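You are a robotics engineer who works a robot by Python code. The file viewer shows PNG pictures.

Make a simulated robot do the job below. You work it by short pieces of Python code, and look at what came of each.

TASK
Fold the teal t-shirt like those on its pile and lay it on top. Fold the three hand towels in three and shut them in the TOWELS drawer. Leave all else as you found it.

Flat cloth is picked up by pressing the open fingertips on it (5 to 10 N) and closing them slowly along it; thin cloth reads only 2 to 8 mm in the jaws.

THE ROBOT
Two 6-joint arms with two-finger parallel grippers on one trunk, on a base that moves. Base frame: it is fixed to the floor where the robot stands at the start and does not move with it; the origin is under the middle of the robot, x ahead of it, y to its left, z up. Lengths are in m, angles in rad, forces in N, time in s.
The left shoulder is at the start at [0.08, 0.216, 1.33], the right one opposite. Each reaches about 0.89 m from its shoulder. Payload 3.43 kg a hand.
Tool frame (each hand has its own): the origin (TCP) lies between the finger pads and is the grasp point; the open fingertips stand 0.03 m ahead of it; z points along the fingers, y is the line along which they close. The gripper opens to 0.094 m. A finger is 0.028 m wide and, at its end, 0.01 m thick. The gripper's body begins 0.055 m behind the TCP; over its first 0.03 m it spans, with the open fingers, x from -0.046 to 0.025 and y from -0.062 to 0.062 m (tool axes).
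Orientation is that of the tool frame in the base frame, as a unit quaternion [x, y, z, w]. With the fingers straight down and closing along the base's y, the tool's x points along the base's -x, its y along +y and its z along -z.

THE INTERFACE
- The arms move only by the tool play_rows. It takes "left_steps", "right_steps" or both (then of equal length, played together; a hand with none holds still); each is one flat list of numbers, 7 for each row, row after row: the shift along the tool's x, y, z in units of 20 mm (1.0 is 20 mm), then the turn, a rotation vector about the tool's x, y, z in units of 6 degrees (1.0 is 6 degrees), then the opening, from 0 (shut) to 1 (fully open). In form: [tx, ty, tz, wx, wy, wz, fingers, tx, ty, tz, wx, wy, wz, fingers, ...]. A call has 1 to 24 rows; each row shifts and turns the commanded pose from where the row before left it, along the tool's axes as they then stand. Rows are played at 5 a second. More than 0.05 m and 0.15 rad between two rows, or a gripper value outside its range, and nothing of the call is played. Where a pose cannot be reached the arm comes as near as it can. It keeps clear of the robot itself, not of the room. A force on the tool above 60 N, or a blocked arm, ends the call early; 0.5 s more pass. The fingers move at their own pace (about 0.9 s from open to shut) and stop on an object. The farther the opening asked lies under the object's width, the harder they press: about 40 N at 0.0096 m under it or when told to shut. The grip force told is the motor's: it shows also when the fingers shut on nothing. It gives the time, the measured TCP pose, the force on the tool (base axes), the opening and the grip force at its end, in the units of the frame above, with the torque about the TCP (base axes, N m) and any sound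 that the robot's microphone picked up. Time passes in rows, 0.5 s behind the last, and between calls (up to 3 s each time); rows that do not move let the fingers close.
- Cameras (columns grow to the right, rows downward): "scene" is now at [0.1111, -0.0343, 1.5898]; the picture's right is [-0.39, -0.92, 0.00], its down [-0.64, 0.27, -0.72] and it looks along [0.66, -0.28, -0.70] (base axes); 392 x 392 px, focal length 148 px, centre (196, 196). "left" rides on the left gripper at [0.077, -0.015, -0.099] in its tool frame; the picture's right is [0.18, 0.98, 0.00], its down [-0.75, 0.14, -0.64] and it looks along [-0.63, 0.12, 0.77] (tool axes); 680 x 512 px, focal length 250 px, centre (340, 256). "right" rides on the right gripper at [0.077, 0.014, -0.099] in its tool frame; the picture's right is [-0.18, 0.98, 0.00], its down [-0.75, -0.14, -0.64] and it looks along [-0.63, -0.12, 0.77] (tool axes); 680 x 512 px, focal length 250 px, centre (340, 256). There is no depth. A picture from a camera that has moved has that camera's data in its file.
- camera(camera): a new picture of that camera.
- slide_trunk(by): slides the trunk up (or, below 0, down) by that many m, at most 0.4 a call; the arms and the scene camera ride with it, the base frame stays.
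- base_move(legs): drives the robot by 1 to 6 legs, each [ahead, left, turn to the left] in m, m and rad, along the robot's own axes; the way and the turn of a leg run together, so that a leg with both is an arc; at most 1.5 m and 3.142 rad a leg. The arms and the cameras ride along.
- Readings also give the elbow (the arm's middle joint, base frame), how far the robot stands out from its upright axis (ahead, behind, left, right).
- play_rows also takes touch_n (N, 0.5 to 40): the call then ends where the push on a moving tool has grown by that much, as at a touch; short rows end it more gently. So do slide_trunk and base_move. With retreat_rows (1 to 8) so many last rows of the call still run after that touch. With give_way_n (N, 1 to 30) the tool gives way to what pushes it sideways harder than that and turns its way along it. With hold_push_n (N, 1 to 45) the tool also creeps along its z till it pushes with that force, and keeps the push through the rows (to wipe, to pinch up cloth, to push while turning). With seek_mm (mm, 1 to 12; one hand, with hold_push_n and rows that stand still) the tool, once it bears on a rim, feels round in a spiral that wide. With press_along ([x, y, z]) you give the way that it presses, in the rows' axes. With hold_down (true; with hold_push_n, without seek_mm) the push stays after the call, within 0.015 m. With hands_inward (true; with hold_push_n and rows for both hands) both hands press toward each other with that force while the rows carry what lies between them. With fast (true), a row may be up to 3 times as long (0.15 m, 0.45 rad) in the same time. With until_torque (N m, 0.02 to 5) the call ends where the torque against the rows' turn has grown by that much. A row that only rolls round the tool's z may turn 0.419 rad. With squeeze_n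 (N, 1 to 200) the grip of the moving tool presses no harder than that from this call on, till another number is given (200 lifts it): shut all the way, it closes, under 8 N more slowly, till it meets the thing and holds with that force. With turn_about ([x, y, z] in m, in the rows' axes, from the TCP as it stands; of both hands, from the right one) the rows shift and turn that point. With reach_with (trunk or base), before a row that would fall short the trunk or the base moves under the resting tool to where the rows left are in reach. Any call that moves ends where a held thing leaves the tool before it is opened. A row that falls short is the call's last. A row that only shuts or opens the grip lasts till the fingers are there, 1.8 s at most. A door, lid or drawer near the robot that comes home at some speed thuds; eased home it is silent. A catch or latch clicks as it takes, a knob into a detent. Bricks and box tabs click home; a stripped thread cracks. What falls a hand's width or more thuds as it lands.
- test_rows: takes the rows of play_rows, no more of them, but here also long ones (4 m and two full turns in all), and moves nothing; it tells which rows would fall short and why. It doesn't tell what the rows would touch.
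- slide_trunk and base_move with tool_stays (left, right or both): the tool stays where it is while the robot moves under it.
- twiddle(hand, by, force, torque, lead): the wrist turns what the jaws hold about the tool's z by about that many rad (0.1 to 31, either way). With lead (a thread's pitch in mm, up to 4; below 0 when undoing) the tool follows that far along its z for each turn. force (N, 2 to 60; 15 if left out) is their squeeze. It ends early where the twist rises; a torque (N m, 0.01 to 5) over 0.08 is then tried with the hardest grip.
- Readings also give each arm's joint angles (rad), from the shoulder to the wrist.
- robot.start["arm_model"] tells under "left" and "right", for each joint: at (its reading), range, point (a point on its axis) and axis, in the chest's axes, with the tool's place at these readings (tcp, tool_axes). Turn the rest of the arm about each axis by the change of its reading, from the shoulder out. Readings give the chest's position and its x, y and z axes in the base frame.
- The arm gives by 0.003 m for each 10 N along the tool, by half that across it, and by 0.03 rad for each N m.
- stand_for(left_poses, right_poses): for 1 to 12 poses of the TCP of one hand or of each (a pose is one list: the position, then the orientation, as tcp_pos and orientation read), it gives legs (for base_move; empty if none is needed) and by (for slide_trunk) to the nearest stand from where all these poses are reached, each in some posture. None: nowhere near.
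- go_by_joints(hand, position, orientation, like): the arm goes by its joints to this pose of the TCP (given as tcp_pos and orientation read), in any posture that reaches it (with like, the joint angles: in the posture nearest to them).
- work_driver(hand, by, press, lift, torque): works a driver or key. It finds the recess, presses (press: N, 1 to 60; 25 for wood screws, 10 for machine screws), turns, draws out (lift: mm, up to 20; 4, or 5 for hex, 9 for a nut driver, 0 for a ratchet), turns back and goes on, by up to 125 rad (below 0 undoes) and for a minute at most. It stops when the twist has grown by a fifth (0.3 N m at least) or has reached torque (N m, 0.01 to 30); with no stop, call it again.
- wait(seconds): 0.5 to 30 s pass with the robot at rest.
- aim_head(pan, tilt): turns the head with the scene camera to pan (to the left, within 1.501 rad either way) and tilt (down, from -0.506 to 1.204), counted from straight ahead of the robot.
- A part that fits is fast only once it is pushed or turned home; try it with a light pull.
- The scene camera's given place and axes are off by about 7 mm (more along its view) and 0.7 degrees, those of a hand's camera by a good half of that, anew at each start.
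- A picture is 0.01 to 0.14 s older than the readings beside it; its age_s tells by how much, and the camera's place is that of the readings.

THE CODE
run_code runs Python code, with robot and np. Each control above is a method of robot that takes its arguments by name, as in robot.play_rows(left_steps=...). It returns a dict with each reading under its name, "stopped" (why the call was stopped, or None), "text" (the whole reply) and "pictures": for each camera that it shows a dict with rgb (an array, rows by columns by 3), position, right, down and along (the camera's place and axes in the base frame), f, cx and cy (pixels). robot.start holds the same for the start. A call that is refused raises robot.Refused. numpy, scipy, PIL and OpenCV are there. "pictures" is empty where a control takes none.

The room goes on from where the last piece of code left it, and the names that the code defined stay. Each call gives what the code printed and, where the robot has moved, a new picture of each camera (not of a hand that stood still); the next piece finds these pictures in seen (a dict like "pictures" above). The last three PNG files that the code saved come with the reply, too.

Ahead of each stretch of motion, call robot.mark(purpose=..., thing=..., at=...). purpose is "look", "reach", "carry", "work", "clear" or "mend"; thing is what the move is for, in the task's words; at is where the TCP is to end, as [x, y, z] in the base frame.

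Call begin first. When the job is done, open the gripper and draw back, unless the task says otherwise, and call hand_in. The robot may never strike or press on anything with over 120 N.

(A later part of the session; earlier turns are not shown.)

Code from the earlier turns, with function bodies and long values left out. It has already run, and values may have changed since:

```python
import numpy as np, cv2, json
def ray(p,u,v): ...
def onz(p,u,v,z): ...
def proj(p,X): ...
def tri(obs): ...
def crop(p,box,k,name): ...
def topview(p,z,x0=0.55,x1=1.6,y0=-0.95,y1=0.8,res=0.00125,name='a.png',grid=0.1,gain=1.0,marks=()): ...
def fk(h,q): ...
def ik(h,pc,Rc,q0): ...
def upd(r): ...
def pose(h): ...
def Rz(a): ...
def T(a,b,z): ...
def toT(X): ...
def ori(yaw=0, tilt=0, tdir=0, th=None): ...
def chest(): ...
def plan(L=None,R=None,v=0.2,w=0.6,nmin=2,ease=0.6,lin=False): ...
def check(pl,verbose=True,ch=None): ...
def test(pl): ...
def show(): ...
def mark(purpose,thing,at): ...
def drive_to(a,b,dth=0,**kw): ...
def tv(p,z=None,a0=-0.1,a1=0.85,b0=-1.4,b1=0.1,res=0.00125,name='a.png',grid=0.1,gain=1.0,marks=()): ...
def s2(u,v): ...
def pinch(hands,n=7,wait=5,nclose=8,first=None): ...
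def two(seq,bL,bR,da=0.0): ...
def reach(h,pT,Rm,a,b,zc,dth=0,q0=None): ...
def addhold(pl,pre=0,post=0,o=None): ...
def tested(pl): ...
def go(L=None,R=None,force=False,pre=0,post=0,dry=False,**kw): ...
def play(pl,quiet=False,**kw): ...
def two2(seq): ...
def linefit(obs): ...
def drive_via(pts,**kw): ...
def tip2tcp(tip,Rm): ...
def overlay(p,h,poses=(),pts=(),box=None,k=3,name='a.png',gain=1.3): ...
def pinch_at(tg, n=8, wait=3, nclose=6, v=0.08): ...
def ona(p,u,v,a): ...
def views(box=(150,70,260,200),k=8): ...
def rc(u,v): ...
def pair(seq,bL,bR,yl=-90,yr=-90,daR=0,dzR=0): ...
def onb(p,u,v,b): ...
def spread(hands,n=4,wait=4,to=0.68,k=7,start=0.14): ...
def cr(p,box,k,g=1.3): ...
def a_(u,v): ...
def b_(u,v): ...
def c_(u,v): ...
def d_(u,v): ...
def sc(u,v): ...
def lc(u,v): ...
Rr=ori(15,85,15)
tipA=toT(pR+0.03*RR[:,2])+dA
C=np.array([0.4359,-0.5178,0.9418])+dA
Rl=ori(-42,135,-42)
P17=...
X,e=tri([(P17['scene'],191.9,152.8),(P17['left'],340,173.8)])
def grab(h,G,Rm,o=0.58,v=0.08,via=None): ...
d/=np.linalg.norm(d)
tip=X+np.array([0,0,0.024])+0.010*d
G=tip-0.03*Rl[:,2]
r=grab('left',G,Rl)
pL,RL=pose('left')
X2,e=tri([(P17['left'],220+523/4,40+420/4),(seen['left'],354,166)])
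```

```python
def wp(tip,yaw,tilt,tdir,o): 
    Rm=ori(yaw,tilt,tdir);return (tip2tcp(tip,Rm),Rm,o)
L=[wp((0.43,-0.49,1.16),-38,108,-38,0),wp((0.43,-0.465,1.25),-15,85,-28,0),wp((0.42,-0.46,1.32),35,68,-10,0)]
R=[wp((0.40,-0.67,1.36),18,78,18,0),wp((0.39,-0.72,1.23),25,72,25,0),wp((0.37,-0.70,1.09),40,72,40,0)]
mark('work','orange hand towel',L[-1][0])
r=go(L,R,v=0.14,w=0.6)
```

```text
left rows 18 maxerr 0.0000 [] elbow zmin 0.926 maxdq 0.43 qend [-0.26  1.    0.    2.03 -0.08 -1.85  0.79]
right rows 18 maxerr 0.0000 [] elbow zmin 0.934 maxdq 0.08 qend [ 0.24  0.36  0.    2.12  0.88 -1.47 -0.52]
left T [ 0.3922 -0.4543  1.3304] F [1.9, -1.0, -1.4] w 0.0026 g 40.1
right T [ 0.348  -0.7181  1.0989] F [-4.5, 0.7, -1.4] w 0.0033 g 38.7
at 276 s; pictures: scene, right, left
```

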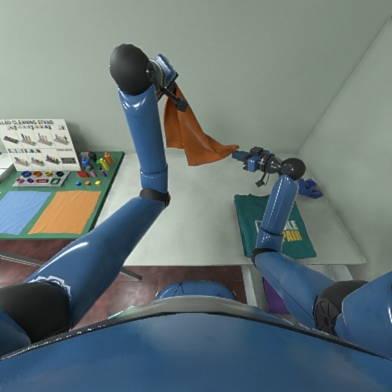

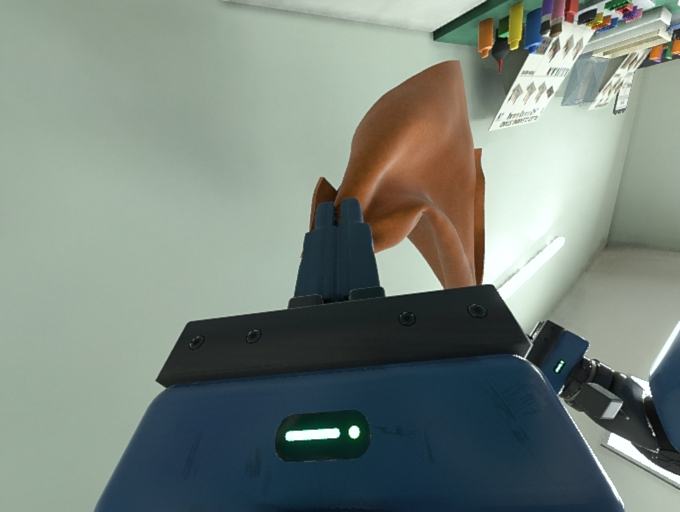

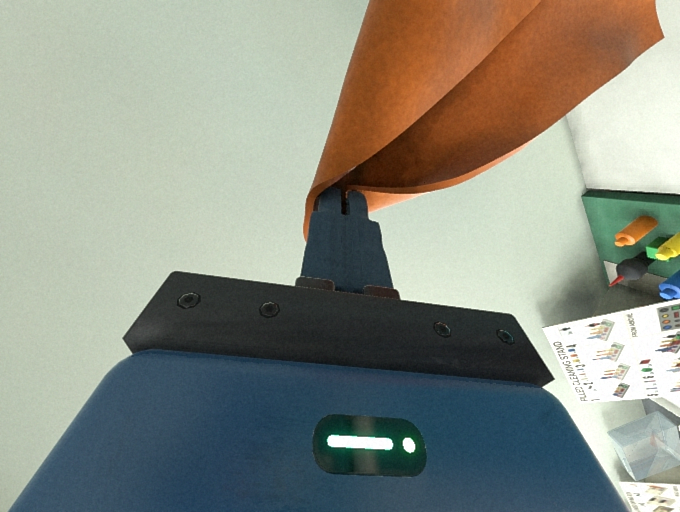

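```python
mark('work','orange hand towel',T(0.31,-0.64,1.04))
r=go(R=[wp((0.355,-0.64,1.04),45,75,45,0),wp((0.335,-0.635,1.035),46,75,46,0.35),wp((0.31,-0.635,1.045),46,76,46,0.66)],v=0.1,post=6)
def views2(box=(140,60,240,200),k=8):
    P={c:robot.camera(camera=c)['pictures'][c] for c in('scene','left','right')}
    cr(P['scene'],box,k,1.3).save('a.png');return P
upd(robot.wait(seconds=1.0))
P18=views2()
```

```text
right rows 9 maxerr 0.0000 [] elbow zmin 0.904 maxdq 0.05 qend [ 0.14  0.12  0.    2.23  0.94 -1.33 -0.63]
left T [ 0.392  -0.4543  1.3305] F [2.1, -0.8, -1.1] w 0.0026 g 40.0
right T [ 0.2892 -0.6567  1.0525] F [-3.3, 0.9, -4.5] w 0.0625 g 0.1
at 281 s; pictures: scene, right, a.png
```

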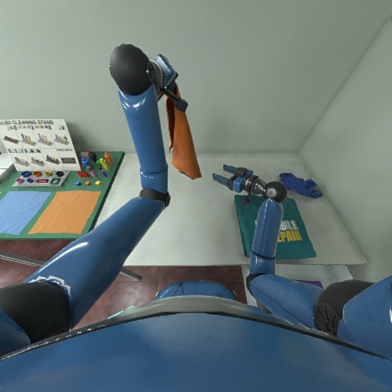

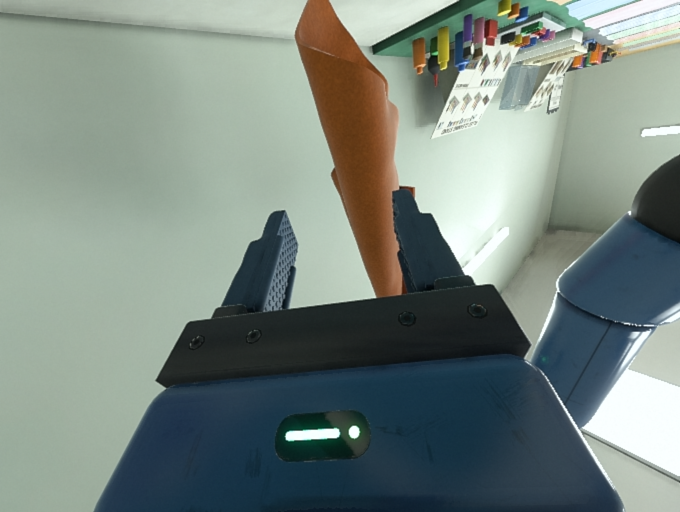

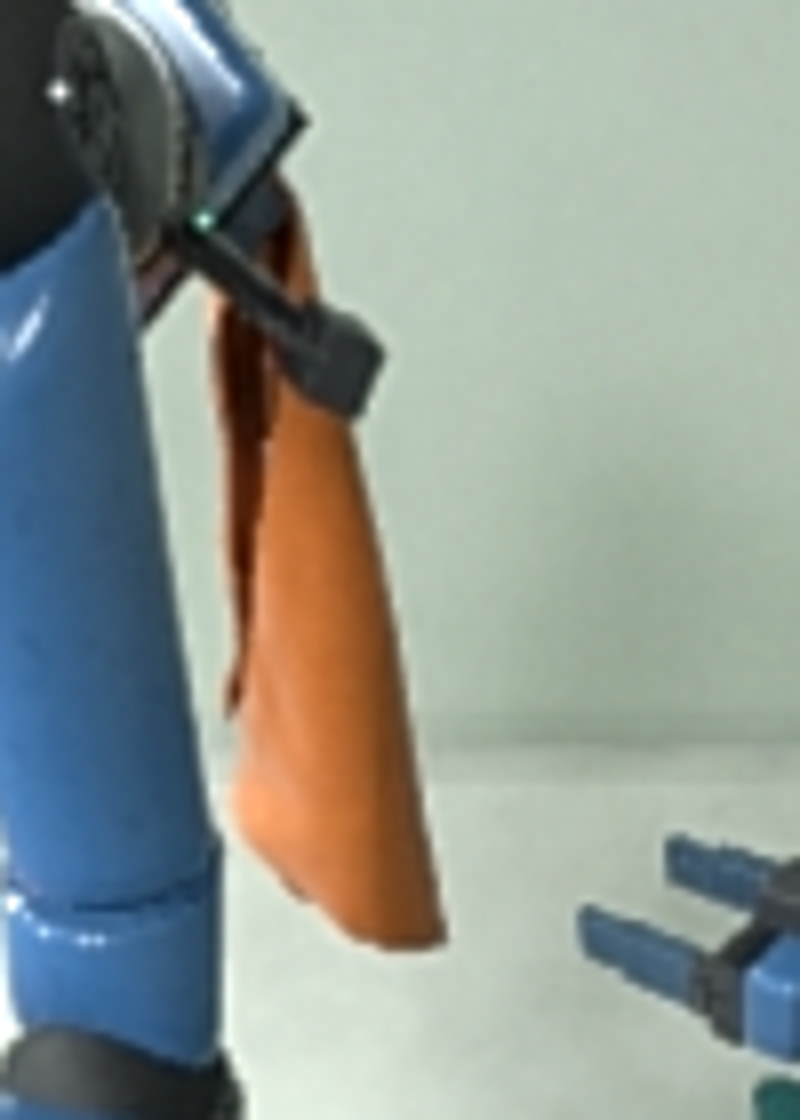

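```python
cr(P18['right'],(270,0,450,310),3.5,1.6).rotate(180).save('b.png')
cr(P18['left'],(280,0,680,260),3.3,1.6).save('c.png')
X,e=tri([(P18['scene'],140+230/8,60+715/8),(P18['right'],414,187)]);pL,RL=pose('left');A=pL+0.028*RL[:,2];print(toT(A),toT(X),e,np.linalg.norm(X-A))
```

```text
[ 0.4176 -0.4587  1.32  ] [ 0.4027 -0.411   1.0869] [array([-0.4,  0.8]), array([-2.2,  2.1])] 0.23846217155617175
at 281 s; pictures: b.png, c.png
```

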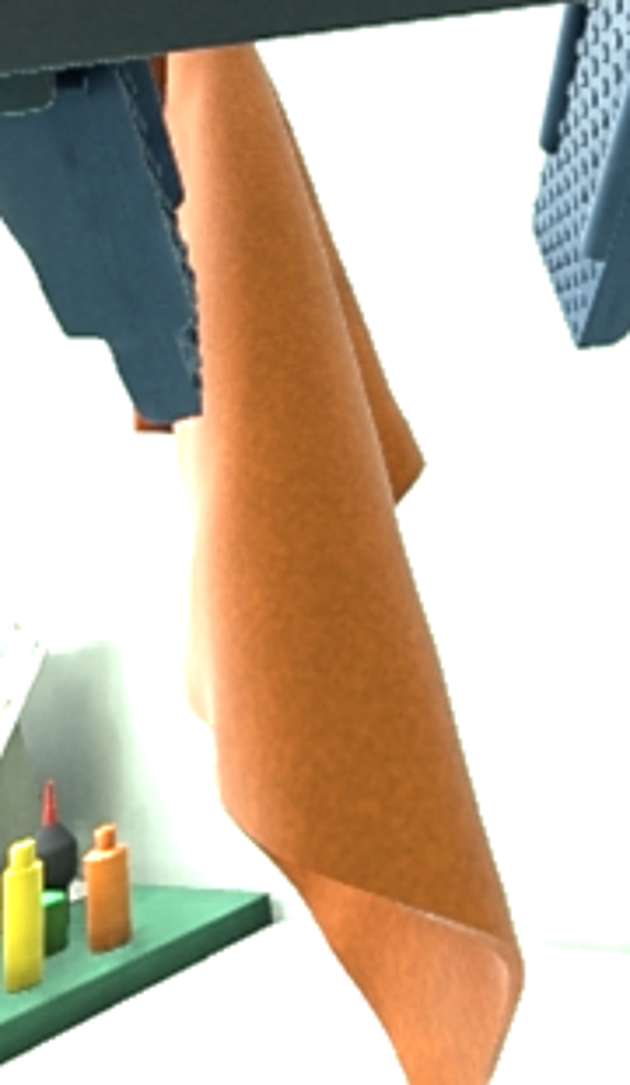

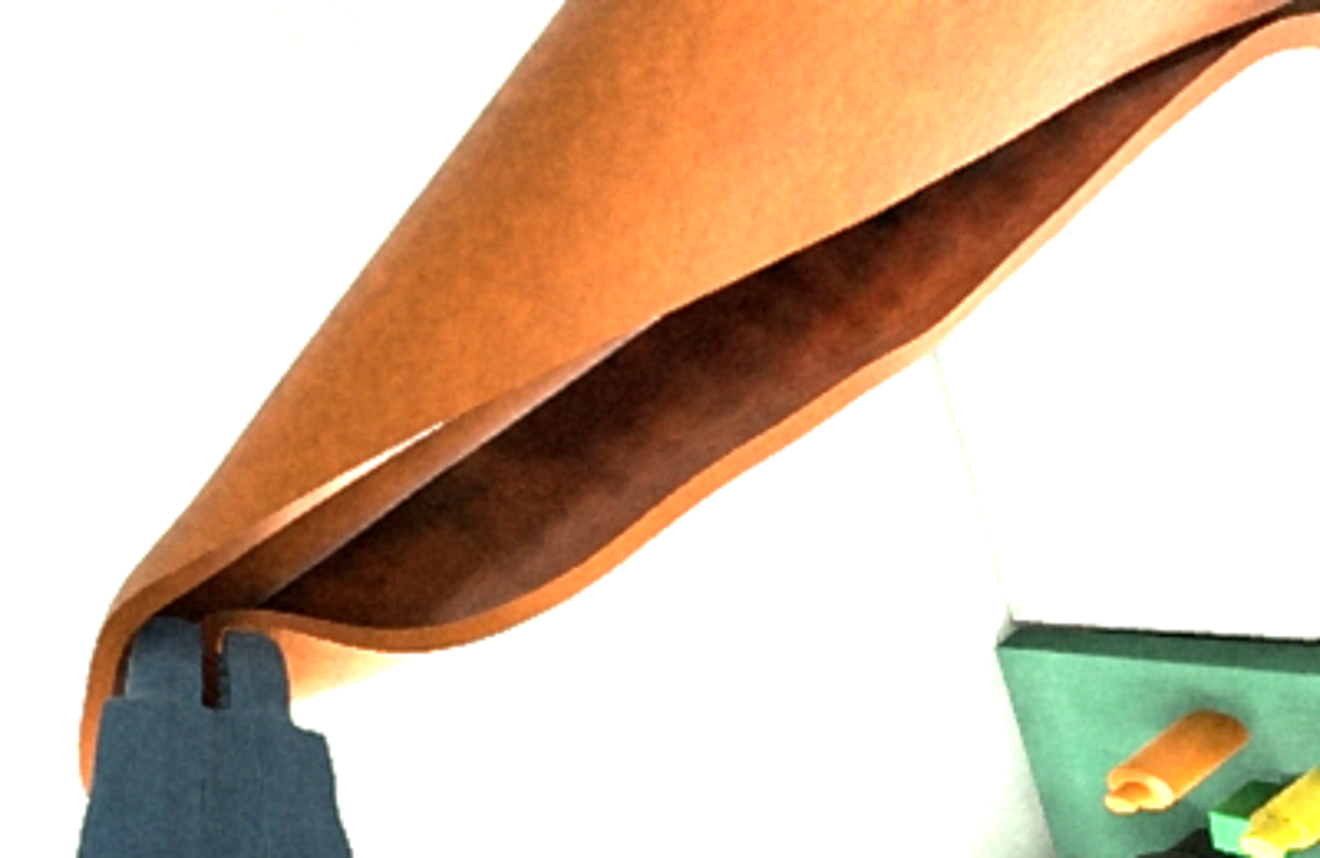

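```python
mark('work','orange hand towel',T(0.39,-0.47,1.315))
r=go(L=[wp((0.42,-0.475,1.30),110,62,-8,0)],v=0.12,w=0.55,post=6)
P19=views2()
cr(P19['right'],(250,0,470,310),3.5,1.6).rotate(180).save('b.png')
```

```text
left rows 14 maxerr 0.0000 [] elbow zmin 1.095 maxdq 0.11 qend [-0.31  1.02  0.    1.97 -0.16 -1.91  2.09]
left T [ 0.3935 -0.4711  1.3141] F [1.5, 0.0, -0.2] w 0.0026 g 40.0
right T [ 0.2892 -0.6567  1.0525] F [-3.3, 0.8, -4.5] w 0.0625 g 0.1
at 286 s; pictures: scene, left, a.png, b.png
```

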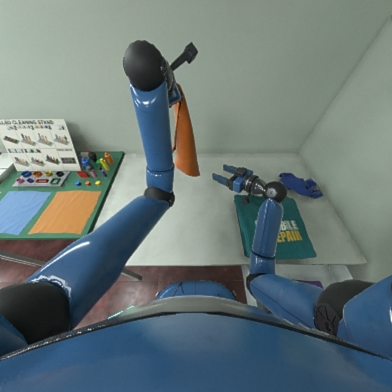

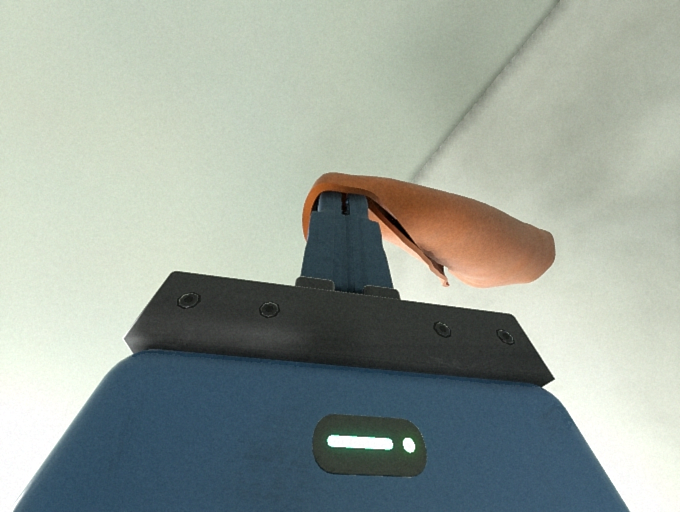

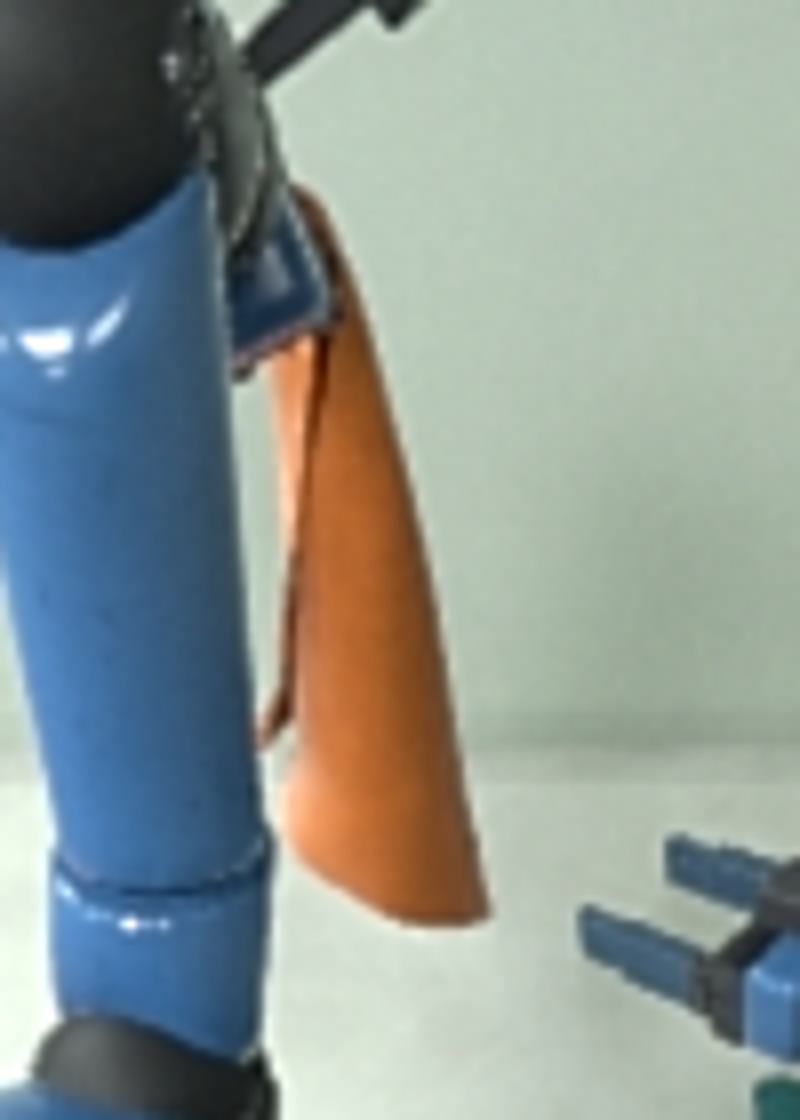

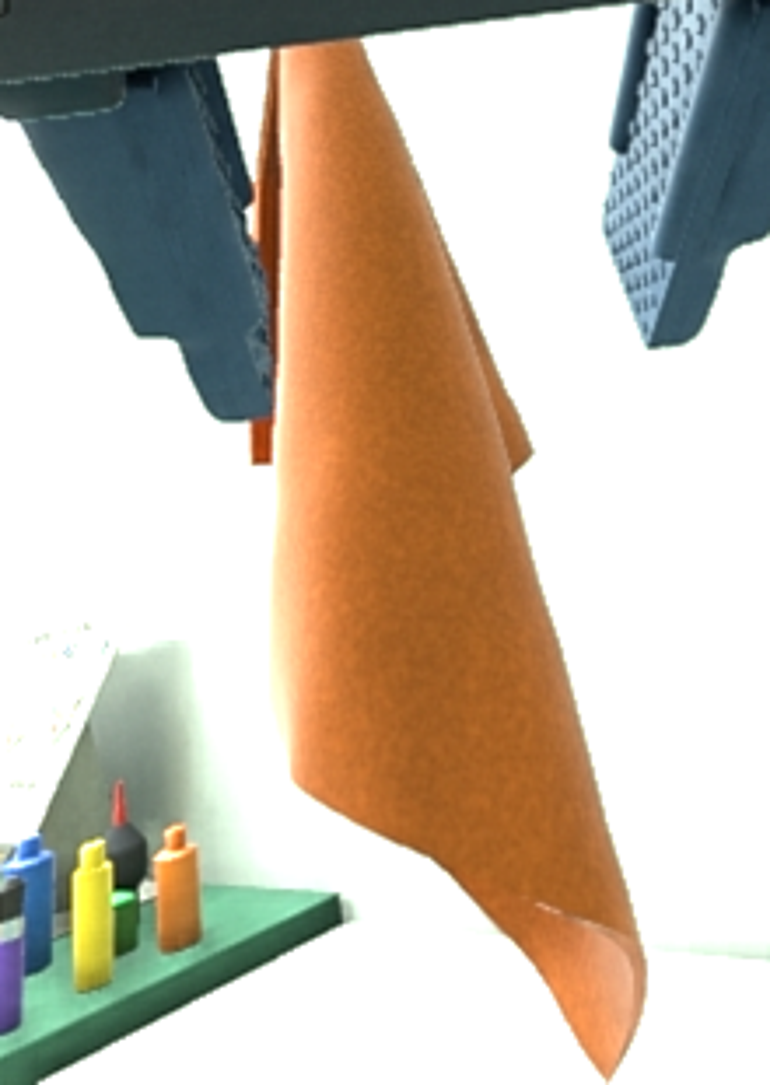

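```python
S,Lc,Rc_=P19['scene'],P19['left'],P19['right']
cr(Lc,(290,160,570,310),4.5,1.3).save('a.png')
pL,RL=pose('left');A=pL+0.028*RL[:,2]
X,e=tri([(Lc,447,286),(Rc_,397.5,177.7),(S,172.8,153.5)]);print(toT(A),toT(X),e,np.linalg.norm(X-A))
X,e=tri([(Lc,555,247),(Rc_,470-610/3.5,310-1078/3.5)]);print('bottom',toT(X),e)
X,e=tri([(Lc,487,287),(Rc_,470-293/3.5,310-778/3.5),(S,175.5,163)]);print('lobe',toT(X),e)
for td in(40,55):
    go(L=[wp((0.42,-0.42,1.30),118+td,64,td,0)],dry=True)
```

```text
[ 0.418  -0.4746  1.3009] [ 0.4116 -0.43    1.0644] [array([-0.5,  2. ]), array([ 0.1, -1.3]), array([ 0.6, -0.5])] 0.2407471826197348
bottom [ 0.3977 -0.5573  0.901 ] [array([ 0.1, -2.8]), array([ 5.1, -2.4])]
lobe [ 0.4106 -0.4417  0.9741] [array([-12. ,  -1.7]), array([ 0.3, 14.1]), array([2.3, 4.5])]
left rows 10 maxerr 0.0000 [] elbow zmin 1.102 maxdq 0.13 qend [-0.5   1.09  0.    1.65 -1.05 -1.85  2.44]
left rows 12 maxerr 0.0000 [] elbow zmin 1.102 maxdq 0.14 qend [-0.52  1.18  0.    1.4  -1.24 -1.9   2.66]
at 288 s; pictures: scene, a.png
```

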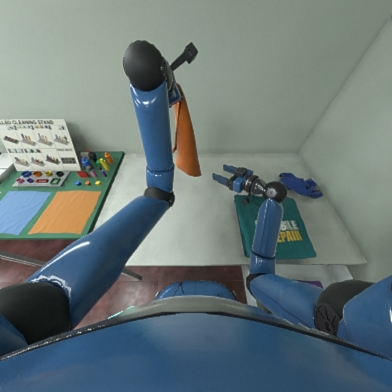

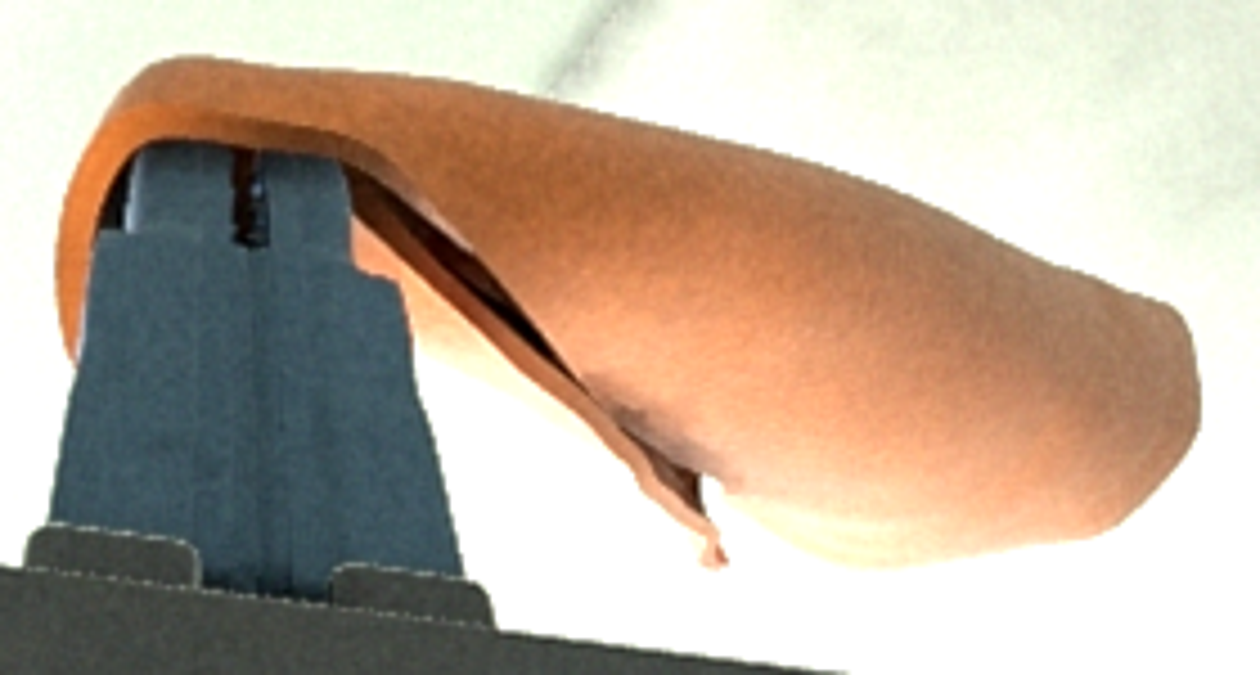

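```python
mark('work','orange hand towel',T(0.425,-0.46,1.313))
r=go(L=[wp((0.44,-0.44,1.30),173,65,56,0)],v=0.12,w=0.45,post=6)
if r:
    P20=views2((150,90,230,200),9)
    cr(P20['right'],(250,0,470,310),3.5,1.5).rotate(180).save('b.png')
    cr(P20['left'],(290,130,600,310),4,1.2).save('c.png')
```

```text
left rows 15 maxerr 0.0000 [] elbow zmin 1.102 maxdq 0.11 qend [-0.54  1.23  0.    1.24 -1.24 -1.87  2.75]
left T [ 0.4251 -0.463   1.3126] F [1.8, -0.9, -1.3] w 0.0026 g 39.5
right T [ 0.2898 -0.6569  1.053 ] F [-2.9, 0.3, -4.6] w 0.0625 g 0.0
at 293 s; pictures: scene, left, a.png, b.png, c.png
```

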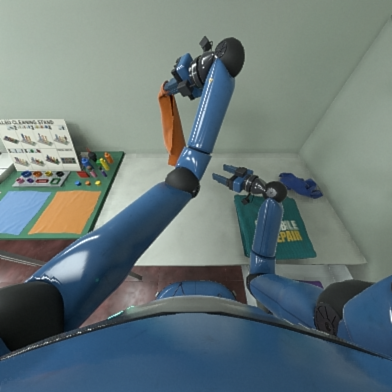

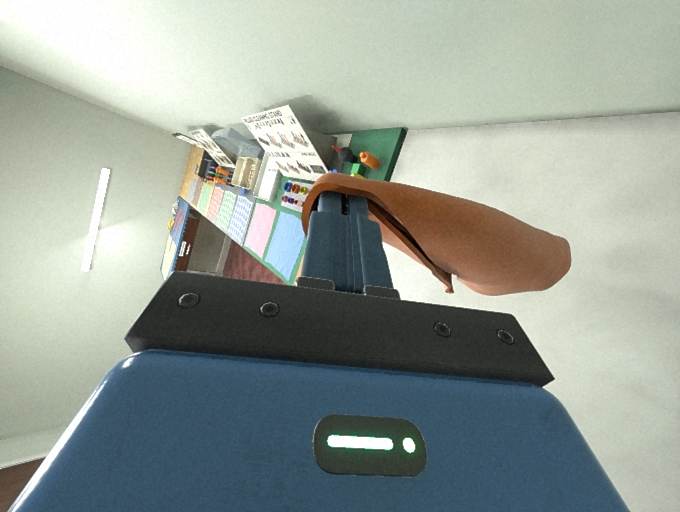

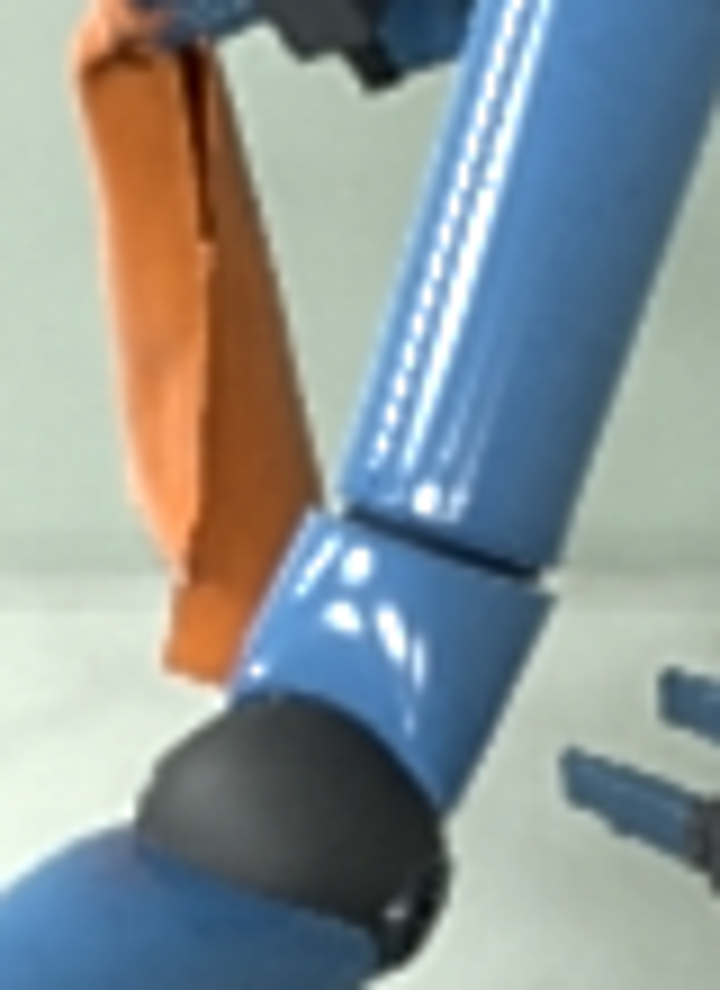

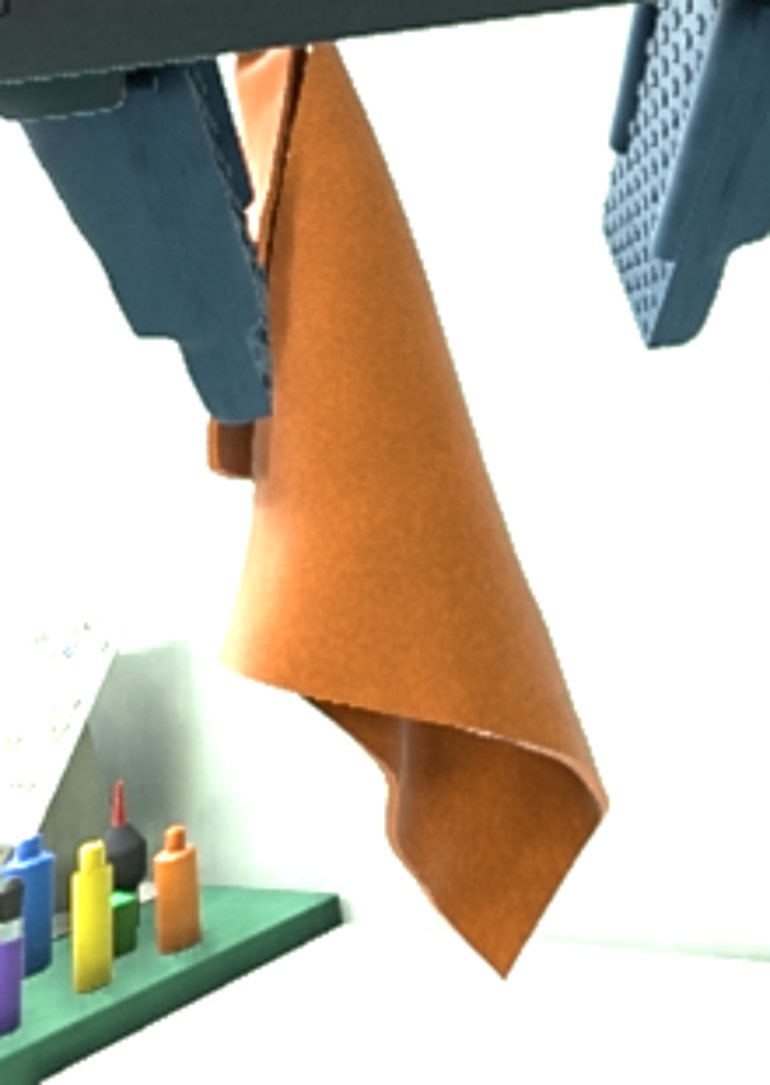

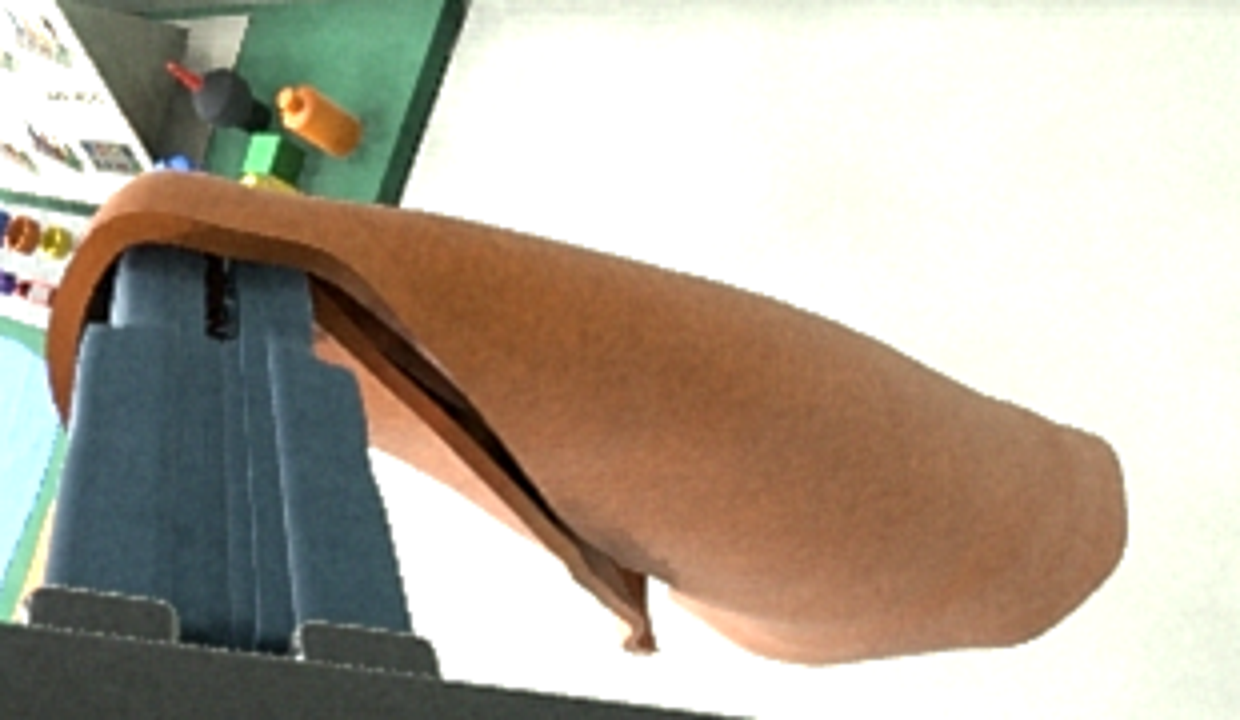

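```python
S,Lc,Rc_=P20['scene'],P20['left'],P20['right']
def lc(u,v): return (Lc,290+u/4,130+v/4)
def rc(u,v): return (Rc_,470-u/3.5,310-v/3.5)
def sc(u,v): return (S,150+u/9,90+v/9)
pL,RL=pose('left');A=pL+0.028*RL[:,2]
for k,o in{'B':[lc(638,650),rc(212,472),sc(182,580)],'B2':[lc(638,650),rc(212,472)],'low':[lc(646,575),rc(252,478)],'touch':[lc(665,578),rc(262,480)],'lobe':[lc(820,662),rc(222,663),sc(166,668)],'lobe2':[lc(1020,643),rc(222,663)]}.items():
    X,e=tri(o);print(k,toT(X),e,round(np.linalg.norm(X-A),3))
```

```text
B [ 0.3978 -0.4202  1.066 ] [array([-1.2, -1.8]), array([1.3, 0.1]), array([0.7, 0.2])] 0.239
B2 [ 0.3971 -0.4228  1.0655] [array([ 0.6, -0.4]), array([0.7, 0.1])] 0.24
low [ 0.4207 -0.4153  1.064 ] [array([ 0.5, -0.3]), array([0.6, 0.1])] 0.239
touch [ 0.4218 -0.4206  1.062 ] [array([ 0.5, -0.3]), array([0.5, 0.1])] 0.24
lobe [ 0.4037 -0.424   0.9973] [array([-23.2,  -4.7]), array([-4.8, -0.3]), array([5.2, 0.8])] 0.306
lobe2 [ 0.406  -0.4806  0.9965] [array([-29.8,  15.9]), array([-35.1,   4.5])] 0.308
at 293 s; pictures: none, as the robot has not moved
```

```python
show()
B=T(0.397,-0.422,1.0655)
Rr=ori(33,108,33)
tipB=B+0.016*Rr[:,2]+0.004*Rr[:,1]+np.array([0,0,0.007])
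G=tipB-0.03*Rr[:,2]
mark('reach','orange hand towel',G)
r=go(R=[(G-0.055*Rr[:,2],Rr,0.40)],v=0.13,w=0.5)
if r:
    P21={c:robot.camera(camera=c)['pictures'][c] for c in('left','right')}
    overlay(P21['right'],'right',[(G,Rr,0.037)],pts=[B],box=(230,60,470,300),k=4,gain=1.4)
    overlay(P21['left'],'right',[(G,Rr,0.037)],pts=[B],box=(370,190,600,350),k=5,gain=1.2,name='b.png')
```

```text
left T [ 0.4251 -0.463   1.3126] F [1.8, -0.9, -1.3] w 0.0026 g 39.5
right T [ 0.2898 -0.6569  1.053 ] F [-2.9, 0.3, -4.6] w 0.0625 g 0.0
right rows 11 maxerr 0.0000 [] elbow zmin 0.900 maxdq 0.14 qend [-0.49  0.16  0.    1.79  0.92 -0.09 -0.89]
left T [ 0.4253 -0.4628  1.3126] F [1.8, -0.8, -1.5] w 0.0026 g 40.1
right T [ 0.3398 -0.4535  1.0515] F [-5.7, 0.8, -3.5] w 0.0374 g 0.1
at 295 s; pictures: scene, right, a.png, b.png
```

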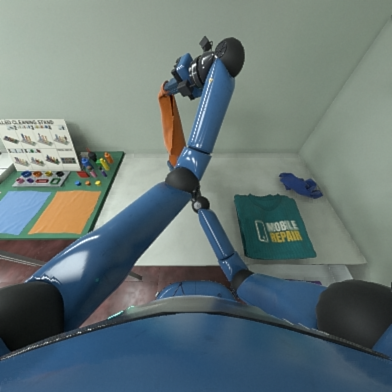

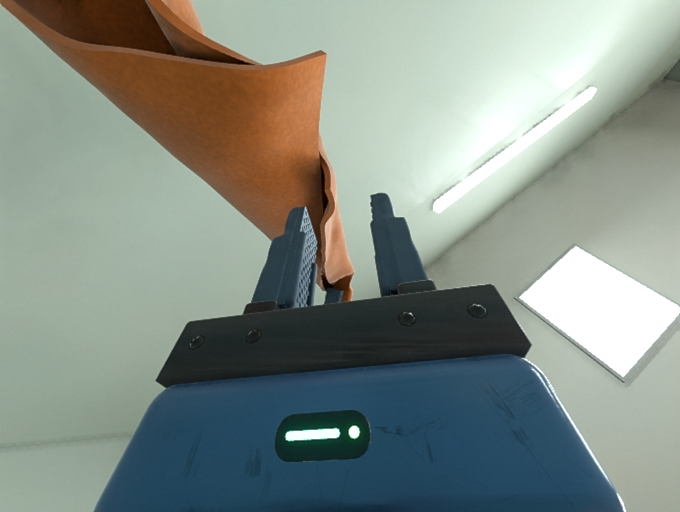

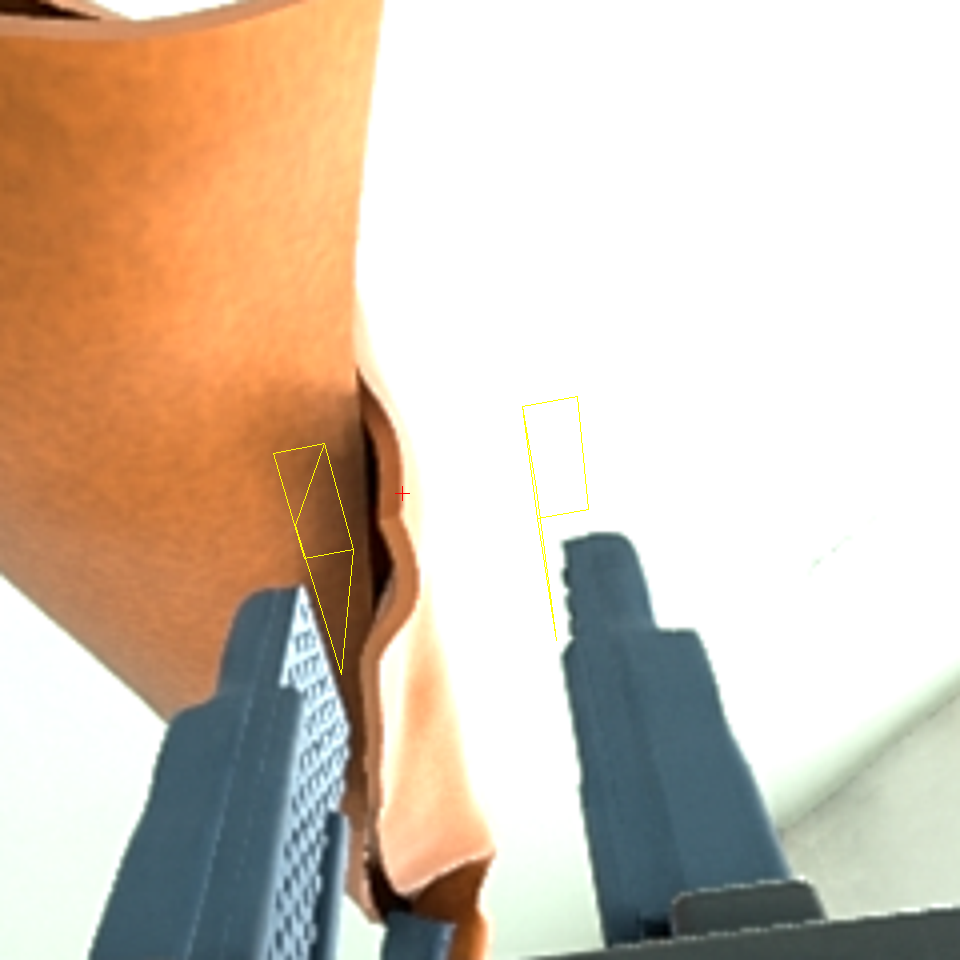

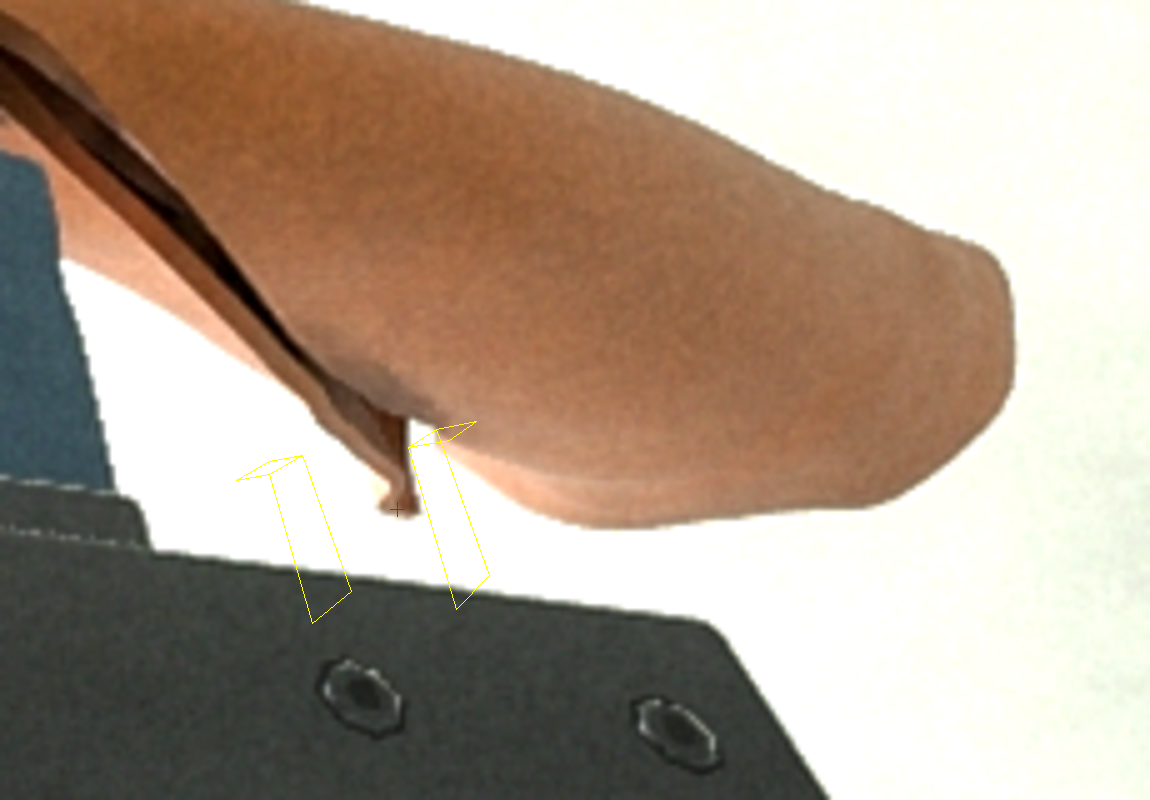

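```python
X,e=tri([(P21['right'],327,188),(P21['left'],449.8,292.5)]);print(toT(X),e,Rr.T@(X-G))
G2=G+(X-B)+0.001*Rr[:,2]
mark('reach','orange hand towel',G2)
r=grab('right',G2,Rr,o=0.40,v=0.06)
if r:
    P22={c:robot.camera(camera=c)['pictures'][c] for c in('left','right')}
    cr(P22['right'],(270,130,410,270),7,1.4).save('a.png');cr(P22['left'],(370,190,600,350),5,1.2).save('b.png')
```

```text
[ 0.3975 -0.4246  1.0686] [array([1.3, 0.3]), array([ 0.7, -0.2])] [ 0.0034 -0.0064  0.0119]
right rows 7 maxerr 0.0000 [] elbow zmin 0.907 maxdq 0.03 qend [-0.5   0.31  0.    1.64  0.84 -0.09 -0.81]
left T [ 0.4252 -0.4629  1.3126] F [1.9, -0.9, -1.4] w 0.0026 g 39.7
right T [ 0.3841 -0.4281  1.0715] F [-5.9, -0.4, -5.4] w 0.0026 g 40.3
at 299 s; pictures: scene, right, a.png, b.png
```

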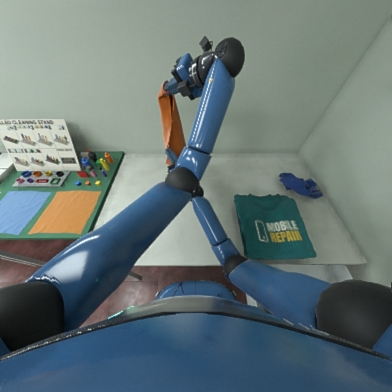

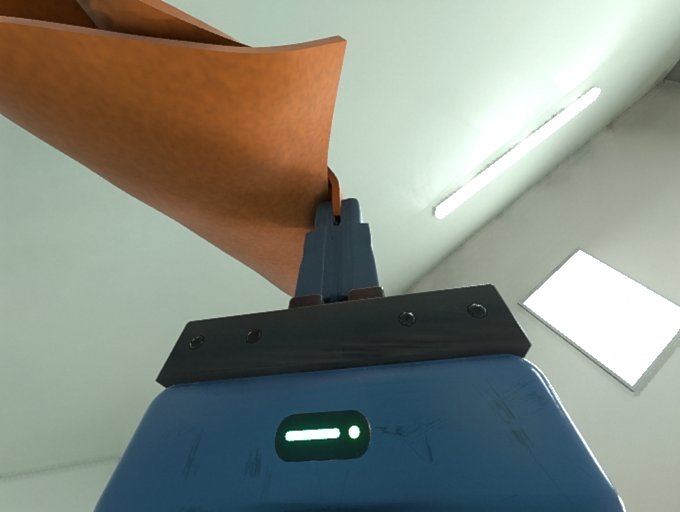

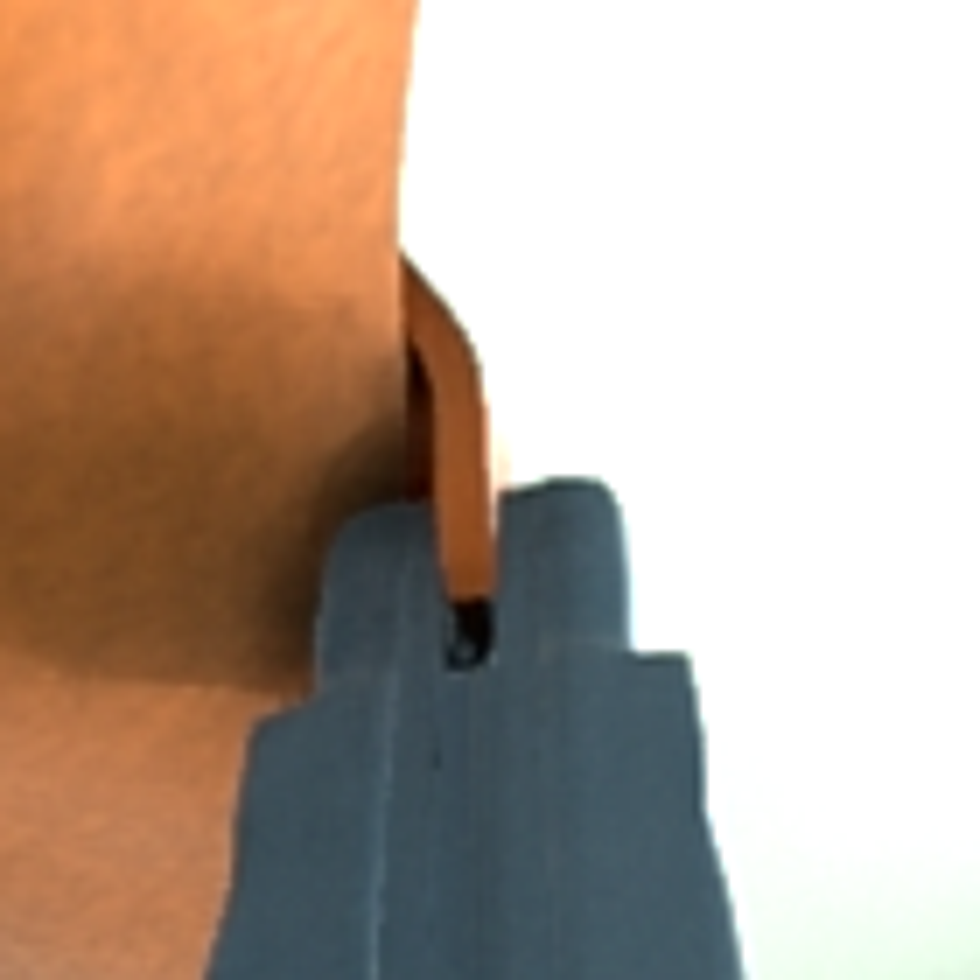

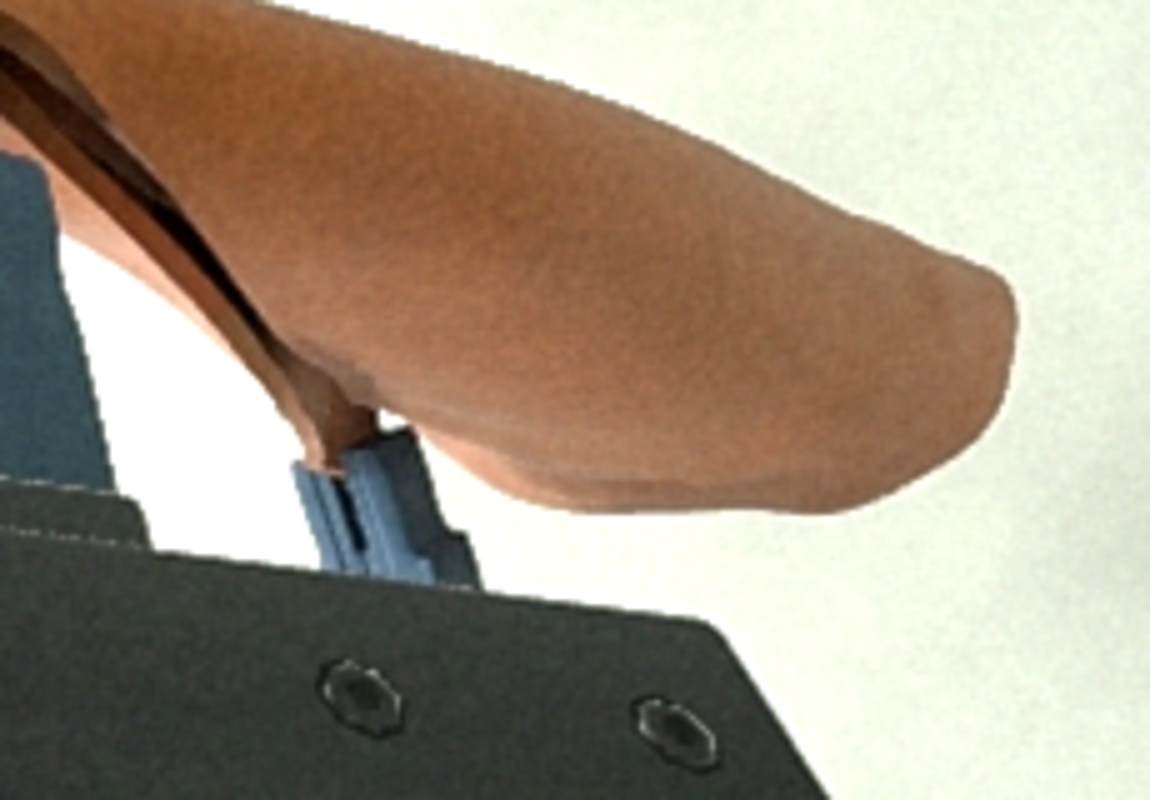

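```python
L=[wp((0.45,-0.42,1.285),150,62,38,0),wp((0.455,-0.405,1.25),118,56,12,0),wp((0.45,-0.40,1.215),90,52,-15,0)]
R=[wp((0.37,-0.48,1.09),45,92,40,0),wp((0.40,-0.585,1.125),68,65,32,0),wp((0.445,-0.638,1.215),90,50,0,0)]
mark('work','orange hand towel',R[-1][0])
r=go(L,R,v=0.12,w=0.5,post=3)
if r: P23=views2((130,70,270,200),8)
```

```text
left rows 22 maxerr 0.0000 [] elbow zmin 1.072 maxdq 0.10 qend [-0.07  0.93  0.    1.88  0.16 -1.91  1.77]
right rows 22 maxerr 0.0000 [] elbow zmin 0.913 maxdq 0.17 qend [-0.25  0.95  0.    1.85 -0.21 -1.94 -1.48]
left T [ 0.4272 -0.3948  1.2334] F [2.3, -2.2, 0.0] w 0.0026 g 40.1
right T [ 0.4226 -0.6371  1.235 ] F [-4.4, 4.5, -2.2] w 0.0024 g 39.8
at 305 s; pictures: scene, right, left, a.png
```

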